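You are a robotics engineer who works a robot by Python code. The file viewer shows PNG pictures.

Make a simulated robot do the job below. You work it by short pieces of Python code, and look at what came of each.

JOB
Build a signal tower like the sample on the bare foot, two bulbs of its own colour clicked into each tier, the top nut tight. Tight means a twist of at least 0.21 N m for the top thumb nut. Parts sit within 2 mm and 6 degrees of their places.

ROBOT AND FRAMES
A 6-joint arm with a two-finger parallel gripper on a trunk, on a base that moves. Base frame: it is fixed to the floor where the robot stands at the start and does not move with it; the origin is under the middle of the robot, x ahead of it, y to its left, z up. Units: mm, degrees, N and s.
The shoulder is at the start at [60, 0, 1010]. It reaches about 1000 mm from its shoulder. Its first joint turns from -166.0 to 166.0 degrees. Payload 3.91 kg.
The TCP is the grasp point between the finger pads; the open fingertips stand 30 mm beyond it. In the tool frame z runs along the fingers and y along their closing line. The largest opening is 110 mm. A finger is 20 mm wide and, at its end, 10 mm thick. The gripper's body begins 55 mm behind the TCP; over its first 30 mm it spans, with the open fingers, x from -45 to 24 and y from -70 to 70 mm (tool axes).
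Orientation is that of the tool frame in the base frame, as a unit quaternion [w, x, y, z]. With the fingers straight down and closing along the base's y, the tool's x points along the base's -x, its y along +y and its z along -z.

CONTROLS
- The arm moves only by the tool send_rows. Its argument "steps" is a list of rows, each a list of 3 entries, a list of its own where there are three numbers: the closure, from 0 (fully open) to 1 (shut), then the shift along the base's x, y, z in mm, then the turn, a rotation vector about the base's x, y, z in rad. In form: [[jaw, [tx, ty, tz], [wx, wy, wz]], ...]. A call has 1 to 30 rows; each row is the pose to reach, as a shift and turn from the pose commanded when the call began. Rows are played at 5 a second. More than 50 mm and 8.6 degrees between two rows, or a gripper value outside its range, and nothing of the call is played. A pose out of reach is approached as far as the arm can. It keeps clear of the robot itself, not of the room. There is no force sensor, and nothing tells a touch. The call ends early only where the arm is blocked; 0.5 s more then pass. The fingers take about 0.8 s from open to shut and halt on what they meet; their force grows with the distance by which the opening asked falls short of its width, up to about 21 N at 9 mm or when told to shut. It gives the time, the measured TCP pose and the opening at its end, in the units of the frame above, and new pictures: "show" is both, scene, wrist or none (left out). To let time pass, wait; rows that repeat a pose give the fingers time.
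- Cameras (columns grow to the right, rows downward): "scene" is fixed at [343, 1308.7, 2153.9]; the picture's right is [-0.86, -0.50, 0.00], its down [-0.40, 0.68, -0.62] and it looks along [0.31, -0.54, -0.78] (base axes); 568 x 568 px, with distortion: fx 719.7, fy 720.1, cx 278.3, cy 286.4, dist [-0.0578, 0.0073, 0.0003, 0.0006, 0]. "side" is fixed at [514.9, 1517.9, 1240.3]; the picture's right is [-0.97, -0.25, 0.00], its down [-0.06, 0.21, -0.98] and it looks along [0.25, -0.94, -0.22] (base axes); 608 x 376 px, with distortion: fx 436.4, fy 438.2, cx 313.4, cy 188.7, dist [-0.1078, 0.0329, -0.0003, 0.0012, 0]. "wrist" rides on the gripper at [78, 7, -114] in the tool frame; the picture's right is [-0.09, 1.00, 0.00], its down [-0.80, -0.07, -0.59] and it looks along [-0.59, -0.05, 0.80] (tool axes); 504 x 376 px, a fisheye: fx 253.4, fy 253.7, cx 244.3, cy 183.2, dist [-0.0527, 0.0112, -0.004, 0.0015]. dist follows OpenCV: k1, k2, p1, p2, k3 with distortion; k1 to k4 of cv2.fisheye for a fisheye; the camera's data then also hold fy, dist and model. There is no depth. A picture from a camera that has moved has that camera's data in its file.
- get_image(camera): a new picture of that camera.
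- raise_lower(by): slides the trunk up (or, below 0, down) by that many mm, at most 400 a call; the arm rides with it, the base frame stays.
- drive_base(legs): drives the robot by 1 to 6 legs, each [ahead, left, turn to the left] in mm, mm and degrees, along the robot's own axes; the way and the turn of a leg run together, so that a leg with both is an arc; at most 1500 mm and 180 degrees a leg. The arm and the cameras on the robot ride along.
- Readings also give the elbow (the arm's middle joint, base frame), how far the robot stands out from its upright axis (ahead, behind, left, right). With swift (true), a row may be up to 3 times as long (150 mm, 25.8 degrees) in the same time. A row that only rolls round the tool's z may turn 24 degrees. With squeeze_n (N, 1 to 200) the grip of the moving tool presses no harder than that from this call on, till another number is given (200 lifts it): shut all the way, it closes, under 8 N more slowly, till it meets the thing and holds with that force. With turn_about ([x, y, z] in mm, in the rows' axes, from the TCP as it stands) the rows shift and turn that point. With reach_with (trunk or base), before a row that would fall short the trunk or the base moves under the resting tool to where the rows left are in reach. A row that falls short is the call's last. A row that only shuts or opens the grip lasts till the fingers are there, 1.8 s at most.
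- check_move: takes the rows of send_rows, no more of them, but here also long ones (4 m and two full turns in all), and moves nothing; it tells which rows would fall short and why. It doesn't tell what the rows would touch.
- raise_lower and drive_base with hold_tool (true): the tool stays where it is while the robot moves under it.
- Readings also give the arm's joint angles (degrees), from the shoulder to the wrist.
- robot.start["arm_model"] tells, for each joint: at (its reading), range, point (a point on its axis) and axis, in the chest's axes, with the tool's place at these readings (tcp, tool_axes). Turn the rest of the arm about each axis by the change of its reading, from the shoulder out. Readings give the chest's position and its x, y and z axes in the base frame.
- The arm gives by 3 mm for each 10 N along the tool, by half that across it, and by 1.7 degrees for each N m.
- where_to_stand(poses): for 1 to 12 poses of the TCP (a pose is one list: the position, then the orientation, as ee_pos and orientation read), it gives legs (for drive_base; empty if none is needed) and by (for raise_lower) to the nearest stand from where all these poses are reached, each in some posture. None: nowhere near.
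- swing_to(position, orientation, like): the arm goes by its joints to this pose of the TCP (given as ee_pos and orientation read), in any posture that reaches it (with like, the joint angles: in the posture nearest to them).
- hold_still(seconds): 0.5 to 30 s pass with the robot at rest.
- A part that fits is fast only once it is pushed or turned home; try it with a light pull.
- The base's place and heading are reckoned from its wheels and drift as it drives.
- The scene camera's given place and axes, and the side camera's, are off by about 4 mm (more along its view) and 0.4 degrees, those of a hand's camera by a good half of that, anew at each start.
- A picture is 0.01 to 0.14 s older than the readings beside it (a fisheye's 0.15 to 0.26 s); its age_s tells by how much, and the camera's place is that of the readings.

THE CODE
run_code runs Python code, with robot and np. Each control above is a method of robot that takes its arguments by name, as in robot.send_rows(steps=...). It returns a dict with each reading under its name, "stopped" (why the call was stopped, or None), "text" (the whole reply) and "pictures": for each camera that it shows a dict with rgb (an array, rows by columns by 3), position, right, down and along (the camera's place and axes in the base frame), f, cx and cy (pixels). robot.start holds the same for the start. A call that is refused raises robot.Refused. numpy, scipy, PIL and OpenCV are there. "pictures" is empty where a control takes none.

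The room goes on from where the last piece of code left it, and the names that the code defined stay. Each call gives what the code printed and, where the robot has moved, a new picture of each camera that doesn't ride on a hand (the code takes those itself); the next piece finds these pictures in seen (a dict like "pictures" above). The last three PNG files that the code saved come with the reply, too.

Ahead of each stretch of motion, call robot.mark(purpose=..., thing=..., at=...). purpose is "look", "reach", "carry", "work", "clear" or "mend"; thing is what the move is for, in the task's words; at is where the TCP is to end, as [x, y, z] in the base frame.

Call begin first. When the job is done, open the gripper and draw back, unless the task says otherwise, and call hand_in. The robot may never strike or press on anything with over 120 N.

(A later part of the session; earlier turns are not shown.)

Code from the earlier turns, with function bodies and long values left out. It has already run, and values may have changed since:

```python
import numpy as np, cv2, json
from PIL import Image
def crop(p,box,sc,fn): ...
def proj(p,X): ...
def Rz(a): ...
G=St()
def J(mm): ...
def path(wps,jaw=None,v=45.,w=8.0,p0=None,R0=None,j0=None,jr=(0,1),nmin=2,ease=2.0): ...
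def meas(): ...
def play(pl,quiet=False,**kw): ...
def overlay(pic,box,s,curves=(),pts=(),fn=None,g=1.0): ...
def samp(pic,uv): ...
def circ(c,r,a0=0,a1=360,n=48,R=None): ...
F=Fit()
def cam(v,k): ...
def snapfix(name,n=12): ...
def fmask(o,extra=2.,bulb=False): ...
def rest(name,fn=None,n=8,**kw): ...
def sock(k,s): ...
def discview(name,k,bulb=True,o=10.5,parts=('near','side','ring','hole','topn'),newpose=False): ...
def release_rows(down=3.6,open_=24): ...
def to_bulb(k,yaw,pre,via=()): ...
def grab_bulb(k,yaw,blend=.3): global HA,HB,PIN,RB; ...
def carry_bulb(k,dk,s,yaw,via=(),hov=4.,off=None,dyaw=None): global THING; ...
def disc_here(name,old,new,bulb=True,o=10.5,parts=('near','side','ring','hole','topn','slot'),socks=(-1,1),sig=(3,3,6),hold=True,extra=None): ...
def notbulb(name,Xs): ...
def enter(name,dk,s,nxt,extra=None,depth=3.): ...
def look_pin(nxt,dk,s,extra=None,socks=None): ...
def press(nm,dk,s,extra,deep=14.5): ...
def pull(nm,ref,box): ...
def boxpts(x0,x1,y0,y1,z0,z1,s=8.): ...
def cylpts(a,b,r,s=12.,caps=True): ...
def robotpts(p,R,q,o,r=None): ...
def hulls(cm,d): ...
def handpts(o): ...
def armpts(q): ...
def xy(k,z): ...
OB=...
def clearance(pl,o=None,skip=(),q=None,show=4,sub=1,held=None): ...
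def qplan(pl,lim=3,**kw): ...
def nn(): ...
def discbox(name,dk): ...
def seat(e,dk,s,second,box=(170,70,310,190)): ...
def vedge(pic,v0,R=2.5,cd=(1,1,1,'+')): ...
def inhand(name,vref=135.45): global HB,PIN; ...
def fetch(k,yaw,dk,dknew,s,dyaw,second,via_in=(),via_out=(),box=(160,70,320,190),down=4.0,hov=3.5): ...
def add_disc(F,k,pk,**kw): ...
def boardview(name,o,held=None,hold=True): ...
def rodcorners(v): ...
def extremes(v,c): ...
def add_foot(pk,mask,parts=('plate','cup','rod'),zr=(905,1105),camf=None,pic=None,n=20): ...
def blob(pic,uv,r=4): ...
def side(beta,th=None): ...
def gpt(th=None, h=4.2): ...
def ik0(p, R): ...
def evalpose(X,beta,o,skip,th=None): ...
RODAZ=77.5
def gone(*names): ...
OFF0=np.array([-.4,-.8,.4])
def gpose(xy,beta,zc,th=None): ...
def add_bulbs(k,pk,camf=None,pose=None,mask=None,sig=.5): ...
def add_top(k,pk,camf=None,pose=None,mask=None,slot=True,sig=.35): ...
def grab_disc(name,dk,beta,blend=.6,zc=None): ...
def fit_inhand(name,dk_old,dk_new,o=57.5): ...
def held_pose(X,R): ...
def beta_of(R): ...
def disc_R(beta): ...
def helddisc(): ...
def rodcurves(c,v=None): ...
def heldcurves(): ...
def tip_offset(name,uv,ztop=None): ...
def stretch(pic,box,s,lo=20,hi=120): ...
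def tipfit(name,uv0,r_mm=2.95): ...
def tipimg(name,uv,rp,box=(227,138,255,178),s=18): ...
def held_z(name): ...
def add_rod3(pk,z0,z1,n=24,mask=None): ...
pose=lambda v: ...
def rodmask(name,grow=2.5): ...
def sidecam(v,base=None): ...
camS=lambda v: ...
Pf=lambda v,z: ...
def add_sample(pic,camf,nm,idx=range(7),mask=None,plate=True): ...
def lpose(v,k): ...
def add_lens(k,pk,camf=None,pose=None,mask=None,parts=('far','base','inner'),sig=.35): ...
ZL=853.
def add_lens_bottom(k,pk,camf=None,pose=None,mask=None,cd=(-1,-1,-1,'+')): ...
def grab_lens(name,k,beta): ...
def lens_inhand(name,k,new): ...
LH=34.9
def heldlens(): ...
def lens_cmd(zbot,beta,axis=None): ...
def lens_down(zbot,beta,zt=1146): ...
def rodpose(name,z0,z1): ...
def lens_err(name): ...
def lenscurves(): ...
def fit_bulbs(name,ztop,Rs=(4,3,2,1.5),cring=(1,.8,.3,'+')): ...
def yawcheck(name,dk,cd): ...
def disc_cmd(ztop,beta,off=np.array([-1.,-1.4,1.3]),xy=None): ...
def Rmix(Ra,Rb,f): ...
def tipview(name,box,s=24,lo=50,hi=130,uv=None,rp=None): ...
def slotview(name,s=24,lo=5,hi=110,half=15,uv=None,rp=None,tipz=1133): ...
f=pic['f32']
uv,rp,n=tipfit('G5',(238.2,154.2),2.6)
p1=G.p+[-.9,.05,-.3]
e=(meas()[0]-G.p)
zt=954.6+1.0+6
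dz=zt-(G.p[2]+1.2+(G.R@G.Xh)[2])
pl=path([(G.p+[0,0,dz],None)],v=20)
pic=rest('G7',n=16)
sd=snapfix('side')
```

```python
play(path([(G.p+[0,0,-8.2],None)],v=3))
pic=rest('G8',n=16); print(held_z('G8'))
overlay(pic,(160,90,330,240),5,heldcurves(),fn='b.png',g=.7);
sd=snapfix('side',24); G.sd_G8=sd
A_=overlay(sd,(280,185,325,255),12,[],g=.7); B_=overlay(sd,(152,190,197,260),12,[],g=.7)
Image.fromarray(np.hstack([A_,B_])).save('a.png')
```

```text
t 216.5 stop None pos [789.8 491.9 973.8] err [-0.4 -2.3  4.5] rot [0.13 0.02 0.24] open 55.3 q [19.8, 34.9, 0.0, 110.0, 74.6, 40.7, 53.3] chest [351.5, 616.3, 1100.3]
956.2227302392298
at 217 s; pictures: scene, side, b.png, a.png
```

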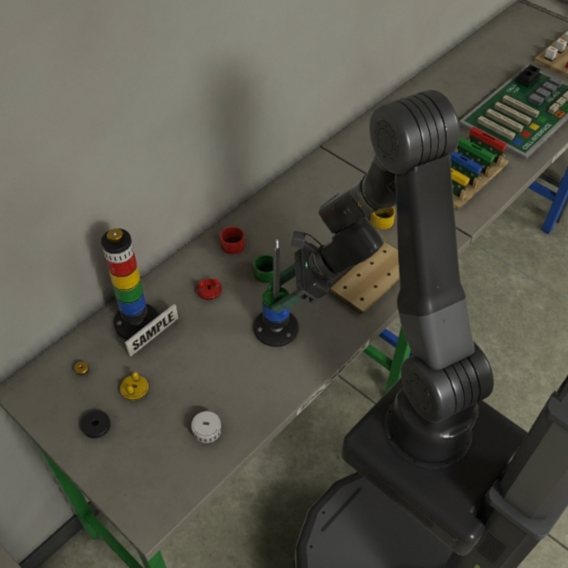

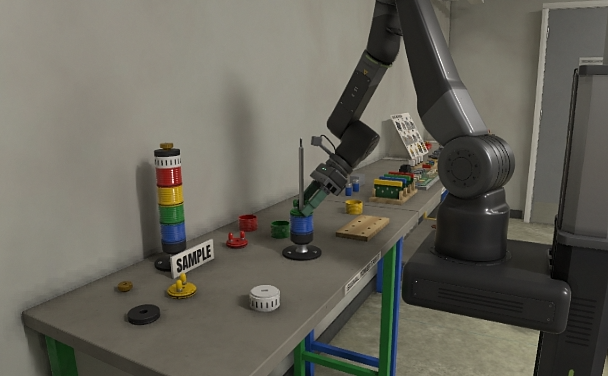

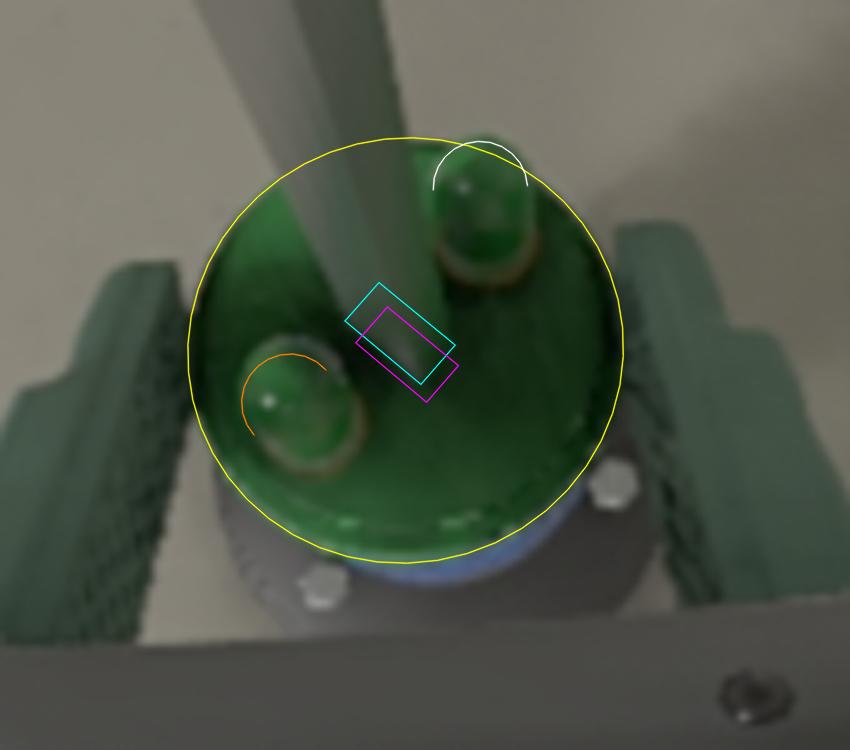

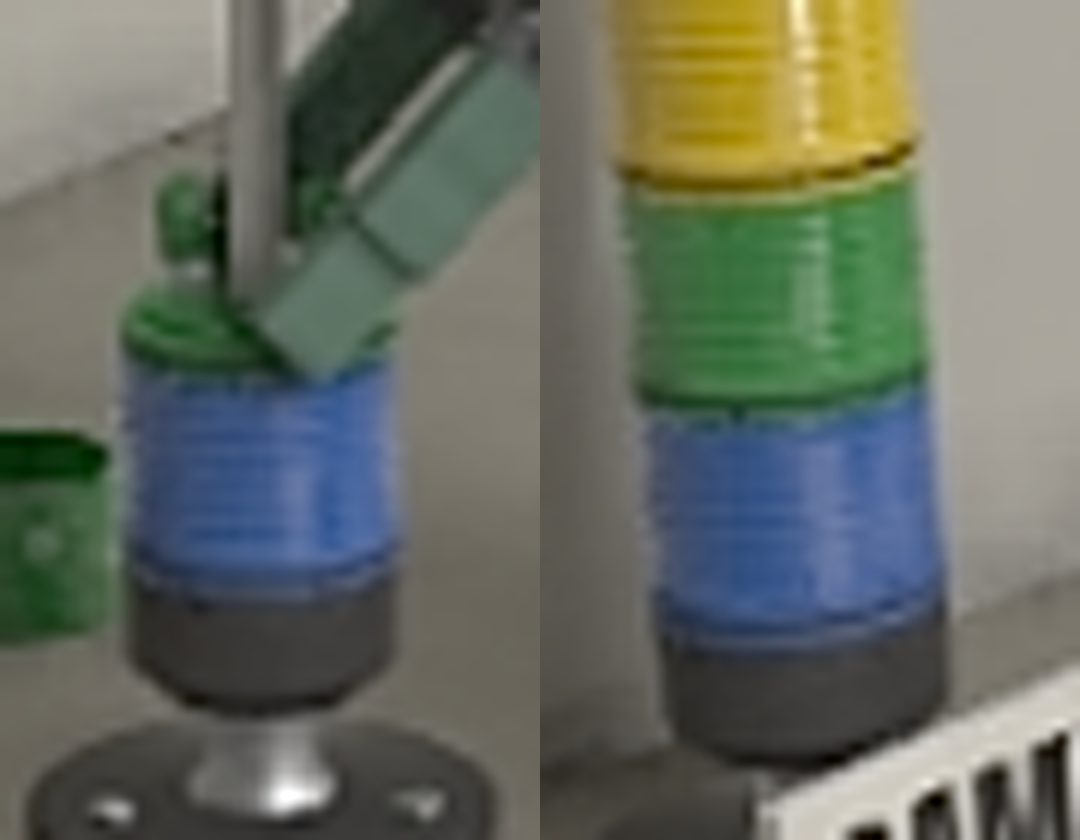

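```python
AX32=(G.p+G.R@G.Xh)[:2]; print(AX32)
G.seat['gdisc']=(G.p.copy(),G.R.copy(),G.Xh.copy(),G.Rh.copy())
def release_back(thing,beta,up=2.6,back=48,rise=10,o=76,dxy=(0,0)):
    fw=Rz(beta)[:,0]; p0=G.p.copy(); d=np.array([dxy[0],dxy[1],up]); p1=p0+d; p2=p1-fw*back+[0,0,rise]
    robot.mark(purpose='clear',thing=thing,at=[float(x) for x in p2])
    pl=[(J(63),p0+d*.5,G.R),(J(o),p1,G.R),(J(o),p1,G.R)]+path([(p2,None)],j0=J(o),p0=p1,v=22)
    qplan(pl,skip=('rod',)); play(pl)
def seated_disc(name,k,z,zr=(1000,1070)):
    pic=G.pics[name]; rodpose(name,*zr); F.var(k,[*F.v['foot'],z,RODAZ-90],[2,2,4,3]); rm=rodmask(name); fm=fmask(G.r['opening'])
    add_top(k,name,pose=lambda v:(v[k][:3],Rz(v[k][3])),mask=lambda uv:rm(uv)&fm(uv),slot=False)
    F.solve(Rs=(4,3,2,1.5),only=[k]); F.report([k],curves=k)
OB['stack']=(*F.v['foot'],29,955); OB['stackb']=(*F.v['foot'],22,980)
release_back('green disc',32.2)
pic=rest('G9',n=12); seated_disc('G9','gd_s',954.6)
F.draw(pic,(130,0,370,220),4,'a.png')
sd=snapfix('side',24); G.sd_G9=sd
A_=overlay(sd,(280,185,325,255),12,[],g=.7); B_=overlay(G.sd_G8,(280,185,325,255),12,[],g=.7)
Image.fromarray(np.hstack([A_,B_])).save('b.png')
```

```text
[803.41855428 502.72535005]
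n 7 q [ 19.  33. 110.  71.  40.  51.] [ 27.  35. 113.  76.  44.  52.] ikerr 0.0 dq [3. 1. 1. 2. 1. 1.]
  clear [('finger-stack', 1, 0), ('finger-stackb', 8, 0), ('body-stackb', 43, 0), ('body-stack', 56, 0)]
t 218.7 stop None pos [749.8 466.8 984.3] err [ 0.2 -1.9  2.4] rot [ 0.11  0.01 -0.01] open 76.2 q [27.2, 32.3, 0.0, 112.6, 70.0, 44.8, 51.5] chest [351.6, 616.0, 1100.1]
d_G9 [-2.87 -2.38 -0.   -0.01 -0.02  0.01] +- [0.32 0.25 0.5  0.08 0.09 0.1 ]
   rod3 G9 17 mean 0.04 rms 0.08
   rod3 G9 18 mean -0.01 rms 0.14
   rod3 G9 17 mean -0.04 rms 0.16
gd_s [801.08 498.75 958.76 -13.64] +- [0.15 0.14 0.37 0.52]
   gd_s G9 rim 45 mean 0.06 rms 0.51
   gd_s G9 ring 4 mean -0.83 rms 0.95
   gd_s G9 ring 7 mean -0.24 rms 0.31
at 219 s; pictures: scene, side, a.png, b.png
```

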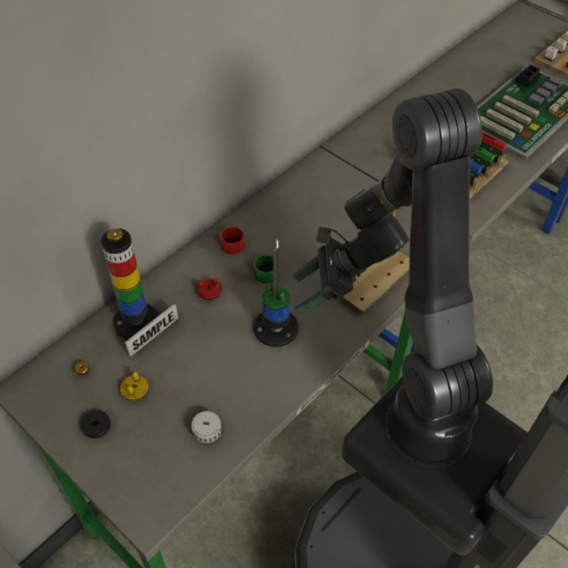

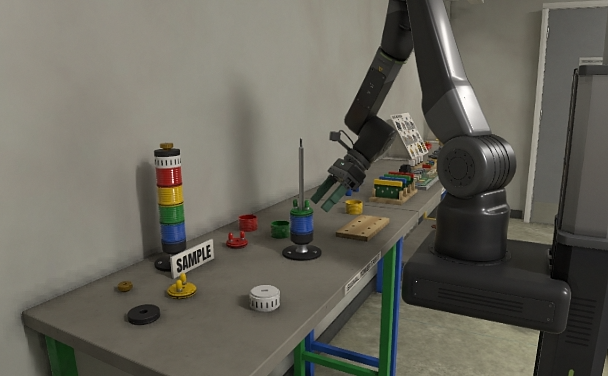

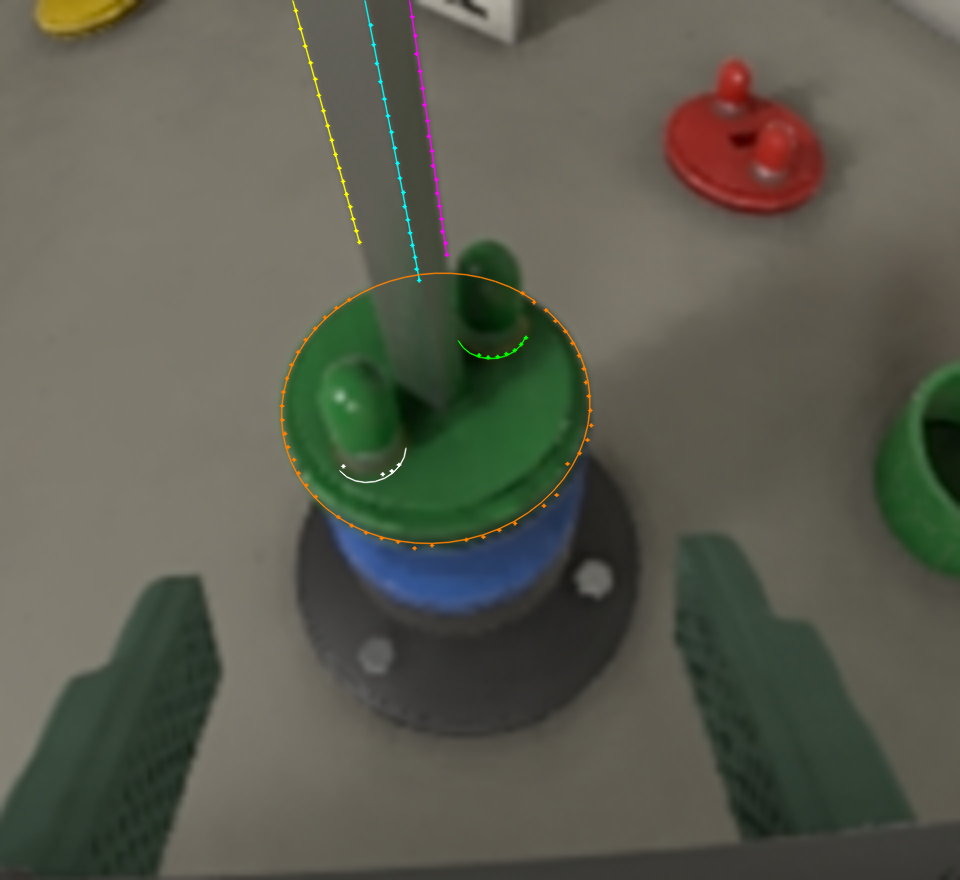

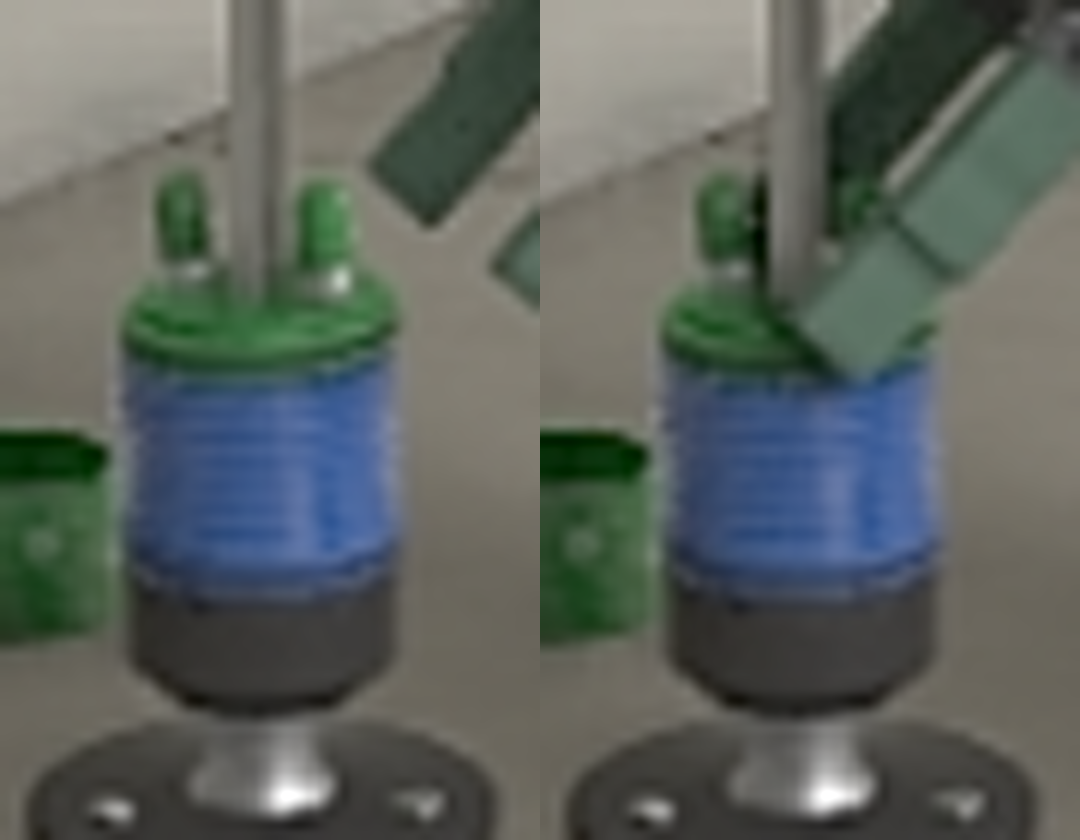

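```python
import matplotlib
matplotlib.use('Agg')
import matplotlib.pyplot as plt
def zprof(pic,xy,zs,r_=28.6,span=45,a0=0):
    c=camS(F.v); az=np.degrees(np.arctan2(*(c['position'][:2]-np.array(xy))[::-1]))+a0
    out=[]
    for z in zs:
        uv=proj(c,circ([xy[0],xy[1],z],r_,az-span,az+span,41)); out.append(samp(pic,uv[None])[0].mean(0))
    return np.array(out)
SXY=np.array(OB['sample'][:2]); zs=np.arange(880,1135,.25)
def profplot(pic,z0,z1,fn='a.png',span=45,a0=0):
    zs=np.arange(z0,z1,.25); a=zprof(pic,F.v['foot'],zs,span=span,a0=a0); b=zprof(pic,SXY,zs)
    fig,ax=plt.subplots(2,1,figsize=(14,8),sharex=True)
    for i,cl in enumerate('rgb'): ax[0].plot(zs,a[:,i],cl); ax[1].plot(zs,b[:,i],cl)
    for x in ax: x.set_xticks(np.arange(z0,z1,5)); x.grid(); x.tick_params(axis='x',labelsize=7)
    ax[0].set_title('mine'); ax[1].set_title('sample'); plt.tight_layout(); plt.savefig(fn); plt.close()
    return zs,a,b
profplot(G.sd_G9,885,1005);
```

```text
Traceback (most recent call last):
  File "code111", line 1, in <module>
    import matplotlib
ModuleNotFoundError: No module named 'matplotlib'
at 219 s; pictures: none, as the robot has not moved
```

```python
def zprof(pic,xy,zs,r_=28.6,span=45,a0=0):
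    c=camS(F.v); az=np.degrees(np.arctan2(*(c['position'][:2]-np.array(xy))[::-1]))+a0
    out=[]
    for z in zs:
        uv=proj(c,circ([xy[0],xy[1],z],r_,az-span,az+span,41)); out.append(samp(pic,uv[None])[0].mean(0))
    return np.array(out)
SXY=np.array(OB['sample'][:2])
def profplot(pic,z0,z1,fn='a.png',span=45,a0=0):
    zs=np.arange(z0,z1,.25); a=zprof(pic,F.v['foot'],zs,span=span,a0=a0); b=zprof(pic,SXY,zs)
    W=1500; im=np.full((800,W,3),255,np.uint8); X=(zs-z0)/(z1-z0)*W
    for z in range(int(z0),int(z1),5):
        x=int((z-z0)/(z1-z0)*W); cv2.line(im,(x,0),(x,800),(215,215,215),1)
        if z%10==0: cv2.putText(im,str(z),(x-15,410),0,.45,(0,0,0))
    for y0,d in((390,a),(790,b)):
        for i,cl in enumerate([(220,0,0),(0,160,0),(0,0,220)]): cv2.polylines(im,[(np.c_[X,y0-d[:,i]*1.8]*16).astype(np.int32)],False,cl,1,cv2.LINE_AA,4)
    Image.fromarray(im).save(fn); return zs,a,b
profplot(G.sd_G9,885,1005);
```

```text
at 219 s; pictures: a.png
```

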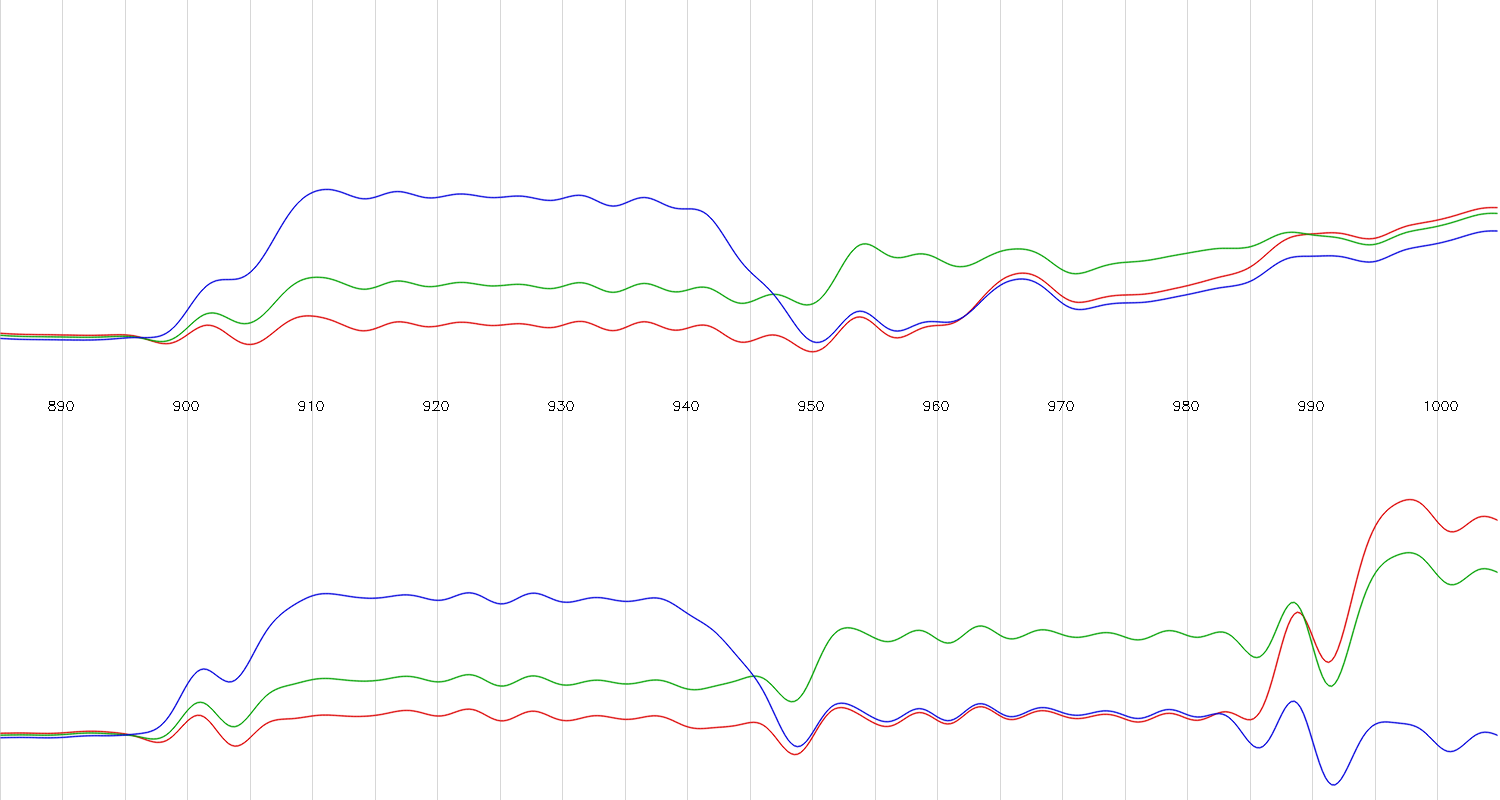

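```python
bL=45.
F.v['glens0']=np.array([902.,377.6]); print(F.v['glens'])
pg,Rg=gpose(F.v['glens0'],bL,ZL); ph=pg-OFF0+[0,0,30]
pl=path([(np.array([775,410,975.]),side(36)),(np.array([845,368,940.]),side(42)),(ph,Rg)],v=42)
robot.mark(purpose='reach',thing='green lens',at=[float(x) for x in pg])
qplan(pl,o=76,show=6)
play(pl)
pic=rest('GLh',n=12)
F.var('glens1',F.v['glens0'],[4,4]); add_lens('glens1','GLh',mask=fmask(76),parts=('outer','inner')); F.solve(Rs=(7,5,3,2,1.5),only=['d_GLh','glens1']); F.report(['d_GLh','glens1'],curves='glens1')
F.draw(pic,(130,60,370,240),4,'a.png')
```

```text
[901.12375272 377.56141612]
n 7 q [24. 33. 80. 57. 45. 51.] [ 30.  55. 111.  69.  55.  59.] ikerr 0.0 dq [2. 5. 7. 4. 3. 2.]
  clear [('finger-glens', 9, 5), ('finger-stack', 19, 1), ('finger-stackb', 24, 1), ('finger-rod', 39, 1), ('finger-table', 42, 6), ('finger-rlens', 44, 6)]
t 221.0 stop None pos [891.5 368.2 912.3] err [-1.3 -0.6  1.2] rot [ 0.01  0.08 -0.25] open 76.2 q [24.7, 54.8, 0.0, 80.0, 57.1, 55.0, 59.1] chest [352.9, 616.2, 1099.3]
d_GLh [-0.02 -0.01 -0.62 -0.01  0.01  0.  ] +- [0.5  0.5  0.19 0.1  0.1  0.1 ]
glens1 [903.28 377.92] +- [0.5 0.5]
   glens1 GLh outer 42 mean 0.03 rms 0.34
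   glens1 GLh inner 41 mean 0.04 rms 0.30
at 222 s; pictures: scene, side, a.png
```

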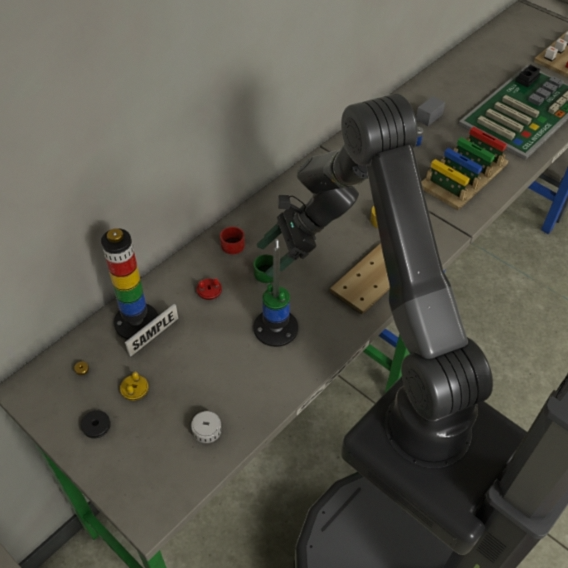

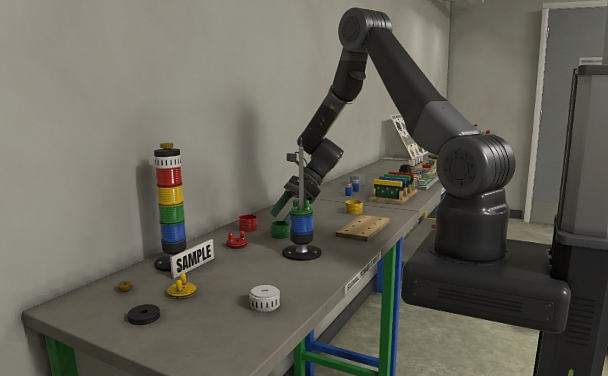

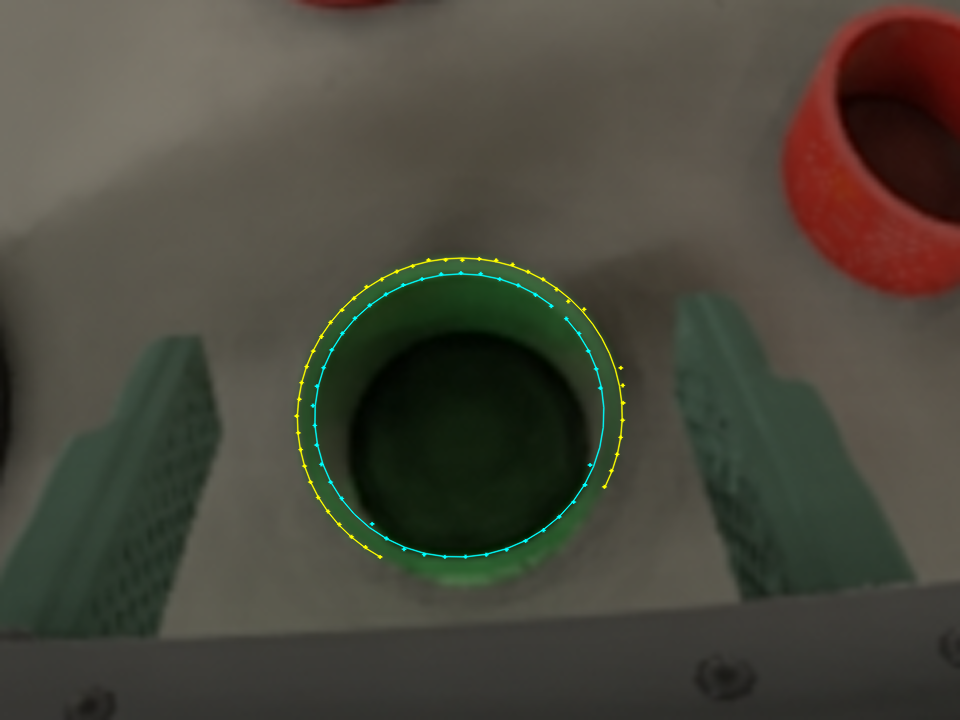

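```python
grab_lens('GLh','glens1',bL)
G.r=robot.hold_still(seconds=0.5)
lens_inhand('GLg','glens1','glens2')
F.draw(G.pics['GLg'],(160,70,340,240),5,'a.png')
gone('glens')
AX45=np.array([803.6,502.3])
pt,Rc=lens_cmd(1148,bL,AX45); pb,_=lens_cmd(960.5,bL,AX45); print(pt,pb)
fw=Rz(bL)[:,0]
pl=path([(G.p+[0,0,40],Rc),(np.array([862,405,1080.]),Rc),(pt+[38,-50,-2],Rc),(pt+[10,-12,4],Rc),(pt+[0,0,-8],Rc),(pt+[0,0,-60],Rc),(pb,Rc)],v=42)
qs=qplan(pl,o=57,held=heldlens(),show=7)
print([ (round(p[0]),round(p[1]),round(p[2])) for j,p,R in pl])
```

```text
t 223.5 stop None pos [894.1 367.4 882.1] err [-0.6 -1.4  0.3] rot [-0.05  0.17 -0.13] open 56.5 q [24.6, 58.6, 0.0, 78.6, 58.3, 53.8, 56.5] chest [353.0, 616.1, 1099.3]
d_GLg [-0.02  0.03 -0.85 -0.08 -0.07  0.  ] +- [0.49 0.49 0.17 0.09 0.09 0.1 ]
glens2 [904.14 376.92] +- [0.5 0.5]
   glens2 GLg outer 26 mean -0.06 rms 0.31
   glens2 GLg inner 32 mean 0.06 rms 0.40
   glens2 GLg bottom 24 mean -0.00 rms 0.22
in hand [ 6.11  0.05 12.69]
[ 794.25149186  492.95701971 1186.77157552] [794.25149186 492.95701971 999.27157552]
n 16 q [16. 13. 79. 46. 50. 58.] [ 24.  57. 105.  62.  70.  89.] ikerr 0.0 dq [2. 5. 5. 4. 4. 7.]
  clear [('held-stack', 4, 15), ('held-stackb', 5, 14), ('finger-stackb', 6, 15), ('held-table', 13, 0), ('finger-stack', 16, 15), ('camera-rod', 16, 15), ('held-rod', 16, 9)]
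[(895, 369, 894), (895, 369, 926), (891, 373, 966), (882, 382, 1004), (872, 393, 1042), (862, 405, 1079), (854, 414, 1117), (846, 425, 1156), (831, 445, 1185), (808, 477, 1191), (794, 493, 1165), (794, 493, 1124), (794, 493, 1084), (794, 493, 1044), (794, 493, 1011), (794, 493, 999)]
at 224 s; pictures: scene, side, a.png
```

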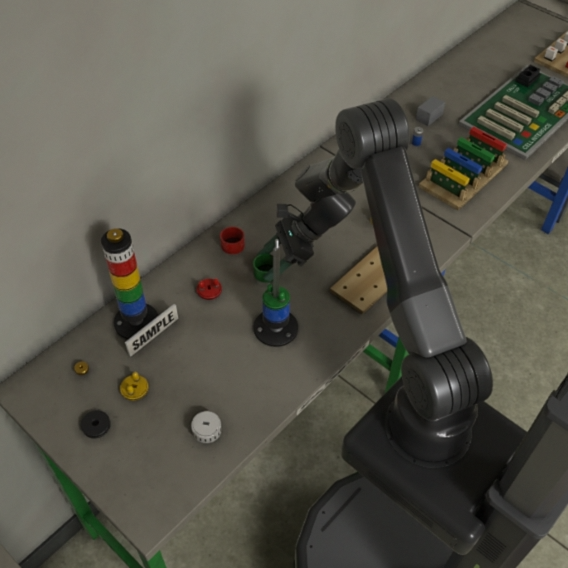

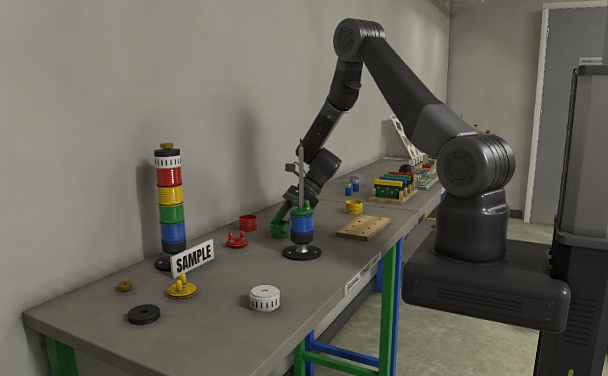

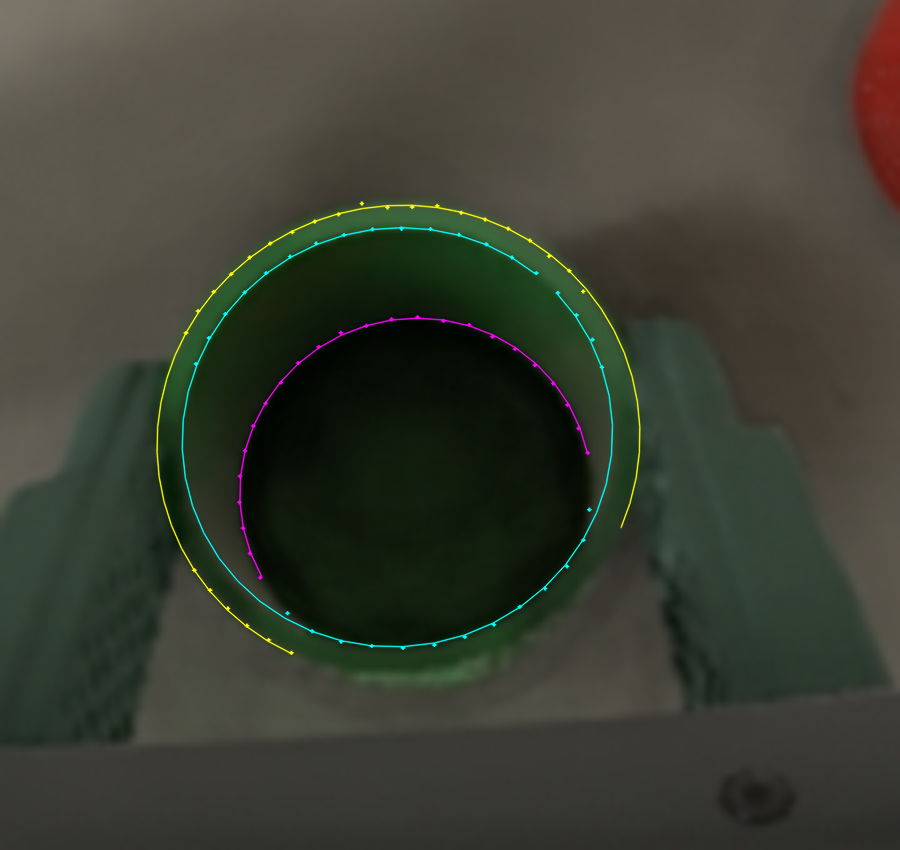

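```python
def lens_carry_tail(pb,Rc,pl):
    # slow last stretch over the bulbs
    return pl+[(1.,pb+[0,0,z],Rc) for z in (30,16,7,2,0)]
pm=pb+[0,0,52]
pl=path([(G.p+[0,0,40],Rc),(np.array([862,405,1080.]),Rc),(pt+[38,-50,0],Rc),(pt+[10,-12,6],Rc),(pt+[0,0,-8],Rc),(pt+[0,0,-60],Rc),(pm+[0,0,-8],Rc)],v=40)[:-1]
pl=lens_carry_tail(pb,Rc,pl); print([round(p[2]) for j,p,R in pl])
robot.mark(purpose='carry',thing='green lens',at=[float(x) for x in pb-[0,0,8]])
qplan(pl,o=57,held=heldlens()); play(pl)
pic=rest('GL1',n=16); rodpose('GL1',1020,1090); lens_err('GL1')
d=fit_bulbs('GL1',954.6,cring=(1,0,.3,'+'))
F.draw(pic,(130,0,370,260),4,'a.png',g=.6); overlay(pic,(180,95,300,220),7,lenscurves(),fn='b.png',g=.5);
```

```text
[893, 923, 960, 996, 1031, 1065, 1101, 1137, 1171, 1190, 1192, 1159, 1122, 1084, 1055, 1029, 1015, 1006, 1001, 999]
n 20 q [16. 12. 79. 46. 50. 57.] [ 24.  57. 105.  62.  70.  90.] ikerr 0.0 dq [2. 5. 5. 3. 4. 6.]
  clear [('held-stack', 4, 19), ('held-stackb', 5, 16), ('finger-stackb', 6, 18), ('held-table', 12, 0)]
t 228.3 stop None pos [ 793.7  491.5 1000. ] err [-0.6 -1.5  0.7] rot [-0.24  0.18 -0.07] open 56.5 q [19.0, 32.7, 0.0, 105.1, 61.5, 50.2, 58.2] chest [352.4, 616.7, 1099.3]
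d_GL1 [-0.92 -0.61 -0.    0.07 -0.06  0.04] +- [0.1  0.15 0.5  0.09 0.06 0.09]
   rod3 GL1 24 mean -0.09 rms 0.32
   rod3 GL1 24 mean 0.09 rms 0.47
   rod3 GL1 24 mean 0.13 rms 0.47
lens bottom - rod axis [-0.29 -0.37] z 960.62 axis [ 0.0006 -0.0007  1.    ]
bb_GL1 [803.52 500.38 956.11 -13.65] +- [0.13 0.18 1.08 0.23]
   bb_GL1 ring 14 mean -0.01 rms 0.11
   bb_GL1 ring 14 mean 0.01 rms 0.17
at 229 s; pictures: scene, side, a.png, b.png
```

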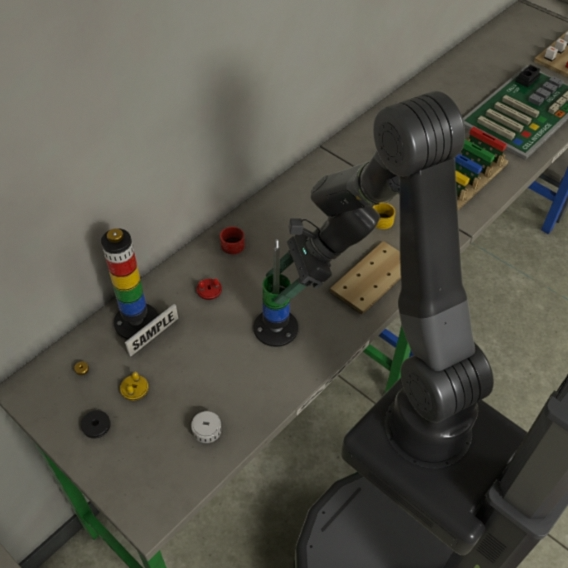

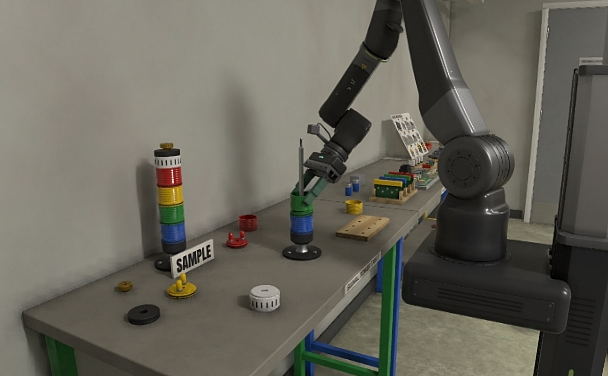

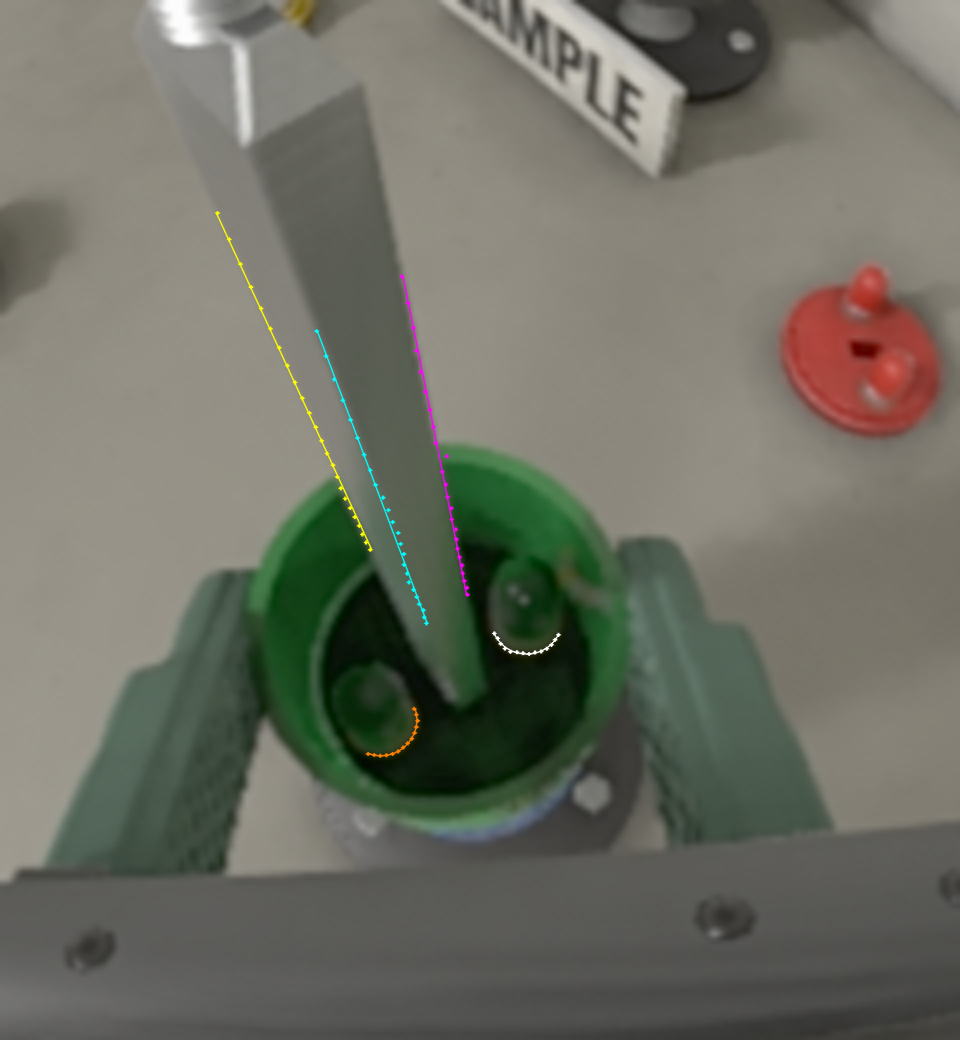

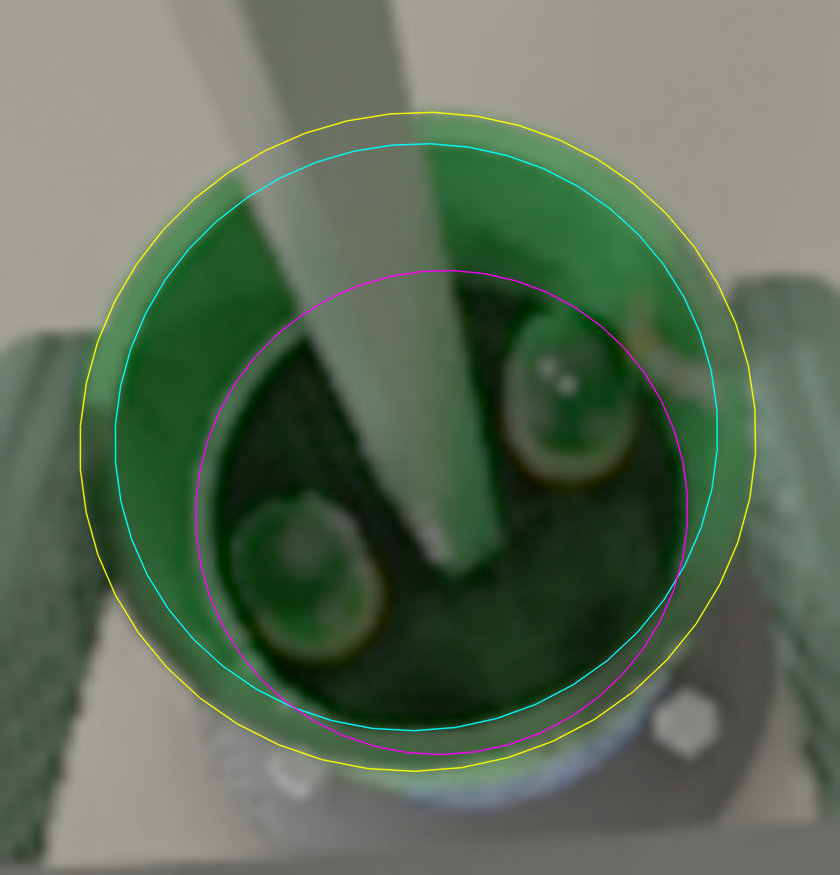

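```python
def dark_fit(k,cd,zb=None):
    kk='lb_'+k; F.cur=[c for c in F.cur if not c['name'].startswith(kk+' ')]
    pic=G.pics[k]; c=cam(F.v,k); b=c['tp']+c['tR']@(G.Xh-G.Rh[:,2]*LH)
    F.var(kk,[b[0],b[1],25.3],[3,3,2]); rm=rodmask(k,3)
    cl=c['position']-b; az=np.degrees(np.arctan2(cl[1],cl[0]))
    F.curve(pic,lambda v:proj(cam(v,k),circ([v[kk][0],v[kk][1],b[2]],v[kk][2],az+40,az+320,60)),sig=.35,name=kk+' in',cdir=cd,minst=2,mask=rm)
    F.solve(Rs=(3,2,1.5),only=[kk]); F.report([kk],curves=kk); print('dark - lens bottom',(F.v[kk][:2]-b[:2]).round(2),'r',F.v[kk][2].round(2))
play(path([(G.p+[.75,.3,-3.5],None),(G.p+[.75,.3,-9.7],None)],v=3))
pic=rest('GL2',n=24); rodpose('GL2',1020,1085); b=lens_err('GL2')
d=fit_bulbs('GL2',954.6,cring=(1,0,.3,'+')); print((b-d[:3]).round(2))
dark_fit('GL2',(0,-1,0,'+'))
F.draw(pic,(180,95,300,220),7,'a.png',g=.5)
sd=snapfix('side',24); profplot(sd,885,1005,fn='b.png',span=25,a0=20);
```

```text
t 230.2 stop None pos [794.2 492.7 992.3] err [-0.8 -0.6  2.7] rot [ 0.11 -0.23  0.13] open 56.5 q [19.3, 34.2, 0.0, 105.2, 63.0, 50.0, 55.8] chest [352.1, 616.1, 1100.1]
d_GL2 [-0.74 -1.89 -0.    0.08 -0.04  0.02] +- [0.11 0.15 0.5  0.08 0.06 0.09]
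   rod3 GL2 24 mean -0.10 rms 0.33
   rod3 GL2 23 mean 0.11 rms 0.68
   rod3 GL2 23 mean 0.11 rms 0.36
lens bottom - rod axis [0.01 0.71] z 952.83 axis [-0.0066 -0.0076  0.9999]
bb_GL2 [803.12 500.46 955.14 -12.91] +- [0.13 0.18 1.01 0.23]
   bb_GL2 ring 14 mean -0.02 rms 0.14
   bb_GL2 ring 14 mean -0.02 rms 0.19
[-0.07  0.68 -2.31]
lb_GL2 [803.18 501.11  25.65] +- [0.07 0.08 0.05]
   lb_GL2 in 47 mean 0.01 rms 0.55
dark - lens bottom [ 0.14 -0.04] r 25.65
at 231 s; pictures: scene, side, a.png, b.png
```

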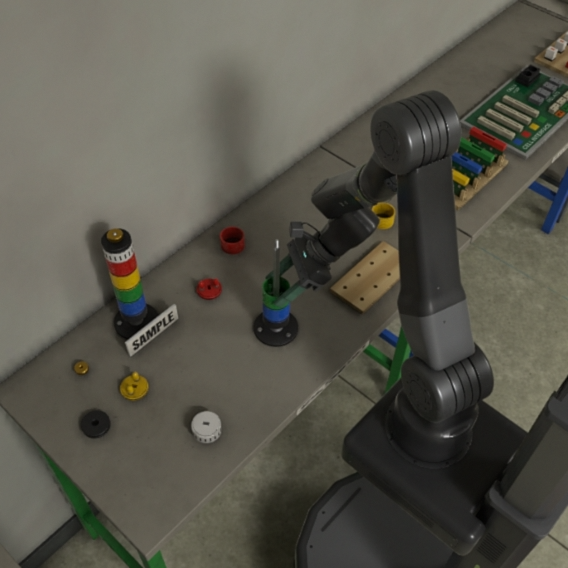

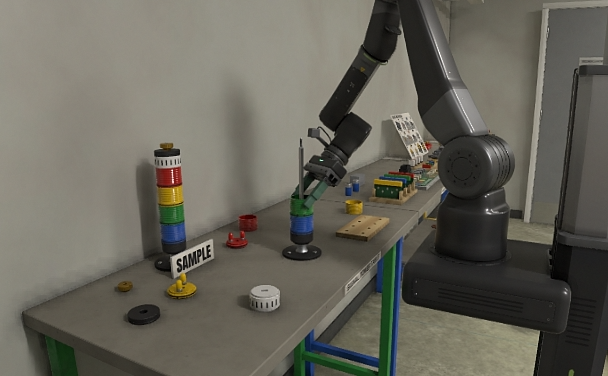

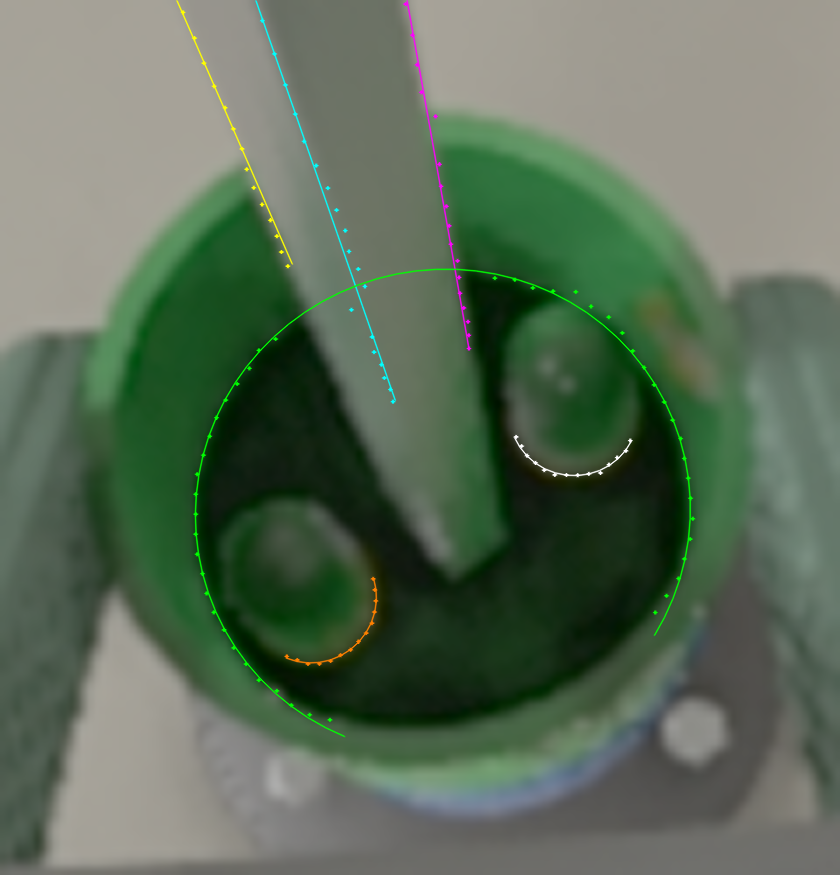

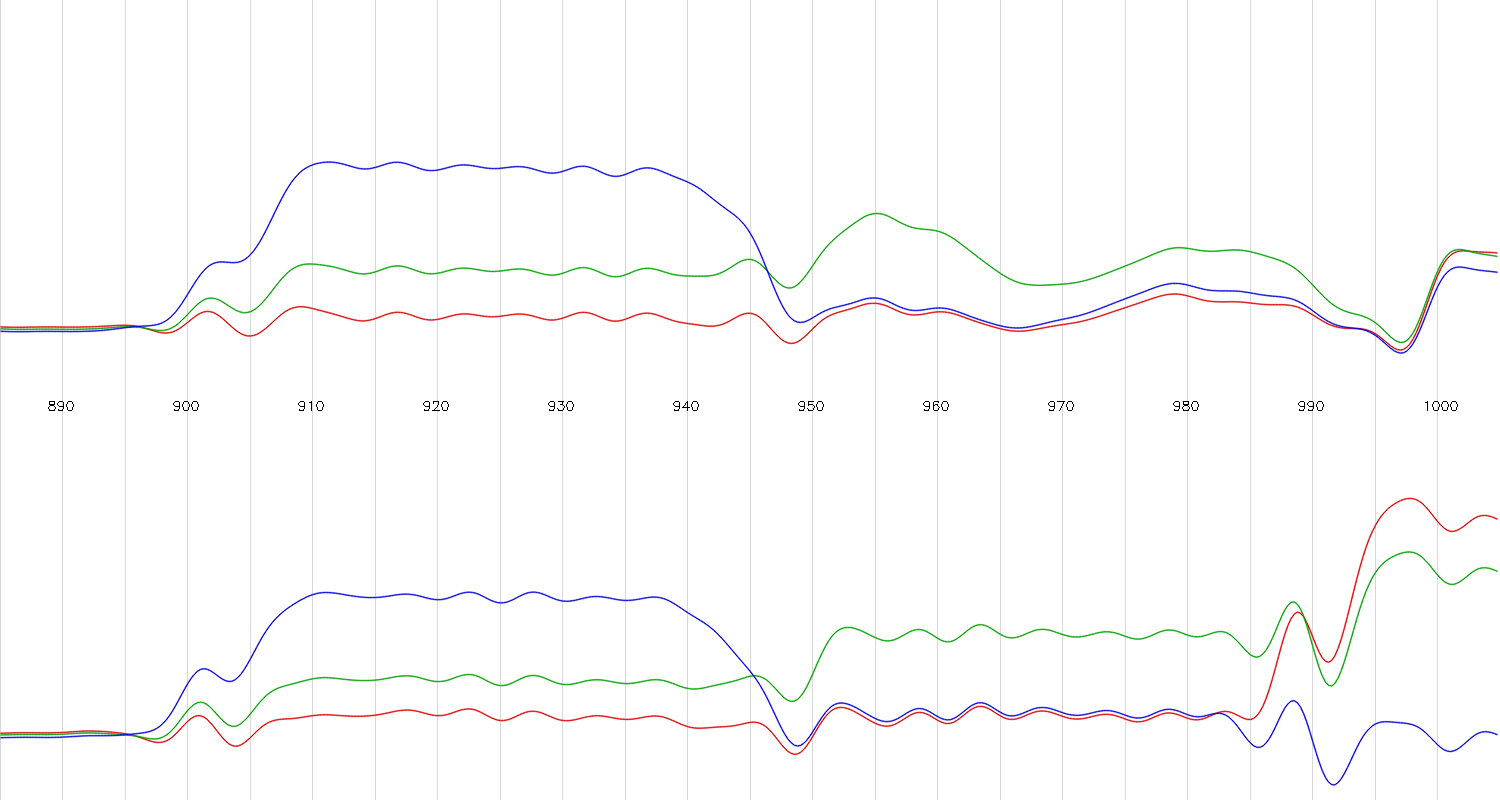

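```python
G.seat['glens']=(G.p.copy(),G.R.copy(),G.Xh.copy(),G.Rh.copy())
OB['stack']=(*F.v['foot'],29,989); OB.pop('stackb',None)
release_back('green lens',45,up=2.0,back=52,rise=8)
pic=rest('GL3',n=12)
def seated_lens(name,k,z,zr):
    F.var(k,[*F.v['foot'],z],[3,3,4]); rodpose(name,*zr); rm=rodmask(name); fm=fmask(G.r['opening'])
    add_lens(k,name,pose=lambda v:(v[k],np.eye(3)),mask=lambda uv:rm(uv)&fm(uv),parts=('outer','inner'))
    F.solve(Rs=(5,3,2,1.5),only=[k]); F.report([k],curves=k)
seated_lens('GL3','gl_s',988,(1025,1090))
F.draw(pic,(130,0,370,220),4,'a.png')
sd=snapfix('side',24); G.sd_GL3=sd; zs,a,b=profplot(sd,885,1005,fn='b.png')
zs,a0_,_=profplot(G.sd_G9,885,1005,fn='c.png')
def dip(zs,a,z,w=3):
    m=np.abs(zs-z)<w; return zs[m][np.argmin(a[m].sum(1))]
print([dip(zs,x,z) for x in(a0_,a,b) for z in(905,949)])
import os; os.remove('c.png')
```

```text
n 7 q [ 19.  33. 105.  59.  49.  54.] [ 26.  34. 106.  63.  54.  56.] ikerr 0.0 dq [3. 1. 0. 2. 2. 1.]
  clear [('finger-stack', 2, 0), ('body-stack', 44, 0), ('flange-stack', 93, 0), ('finger-foot', 106, 0)]
t 232.5 stop None pos [ 757.7  454.8 1001.5] err [-0.5 -1.7  1.9] rot [0.11 0.16 0.08] open 75.5 q [26.9, 32.7, 0.0, 105.8, 58.0, 54.6, 54.2] chest [352.5, 615.9, 1100.0]
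d_GL3 [-2.16 -2.94  0.   -0.01 -0.04  0.  ] +- [0.33 0.38 0.5  0.09 0.09 0.1 ]
   rod3 GL3 14 mean 0.03 rms 0.12
   rod3 GL3 16 mean 0.15 rms 0.44
   rod3 GL3 15 mean -0.07 rms 0.14
gl_s [801.86 499.56 988.53] +- [0.08 0.1  0.18]
   gl_s GL3 outer 37 mean -0.05 rms 0.30
   gl_s GL3 inner 37 mean 0.07 rms 0.14
[np.float64(904.5), np.float64(950.0), np.float64(904.25), np.float64(948.75), np.float64(903.5), np.float64(948.5)]
at 233 s; pictures: scene, side, a.png, b.png
```

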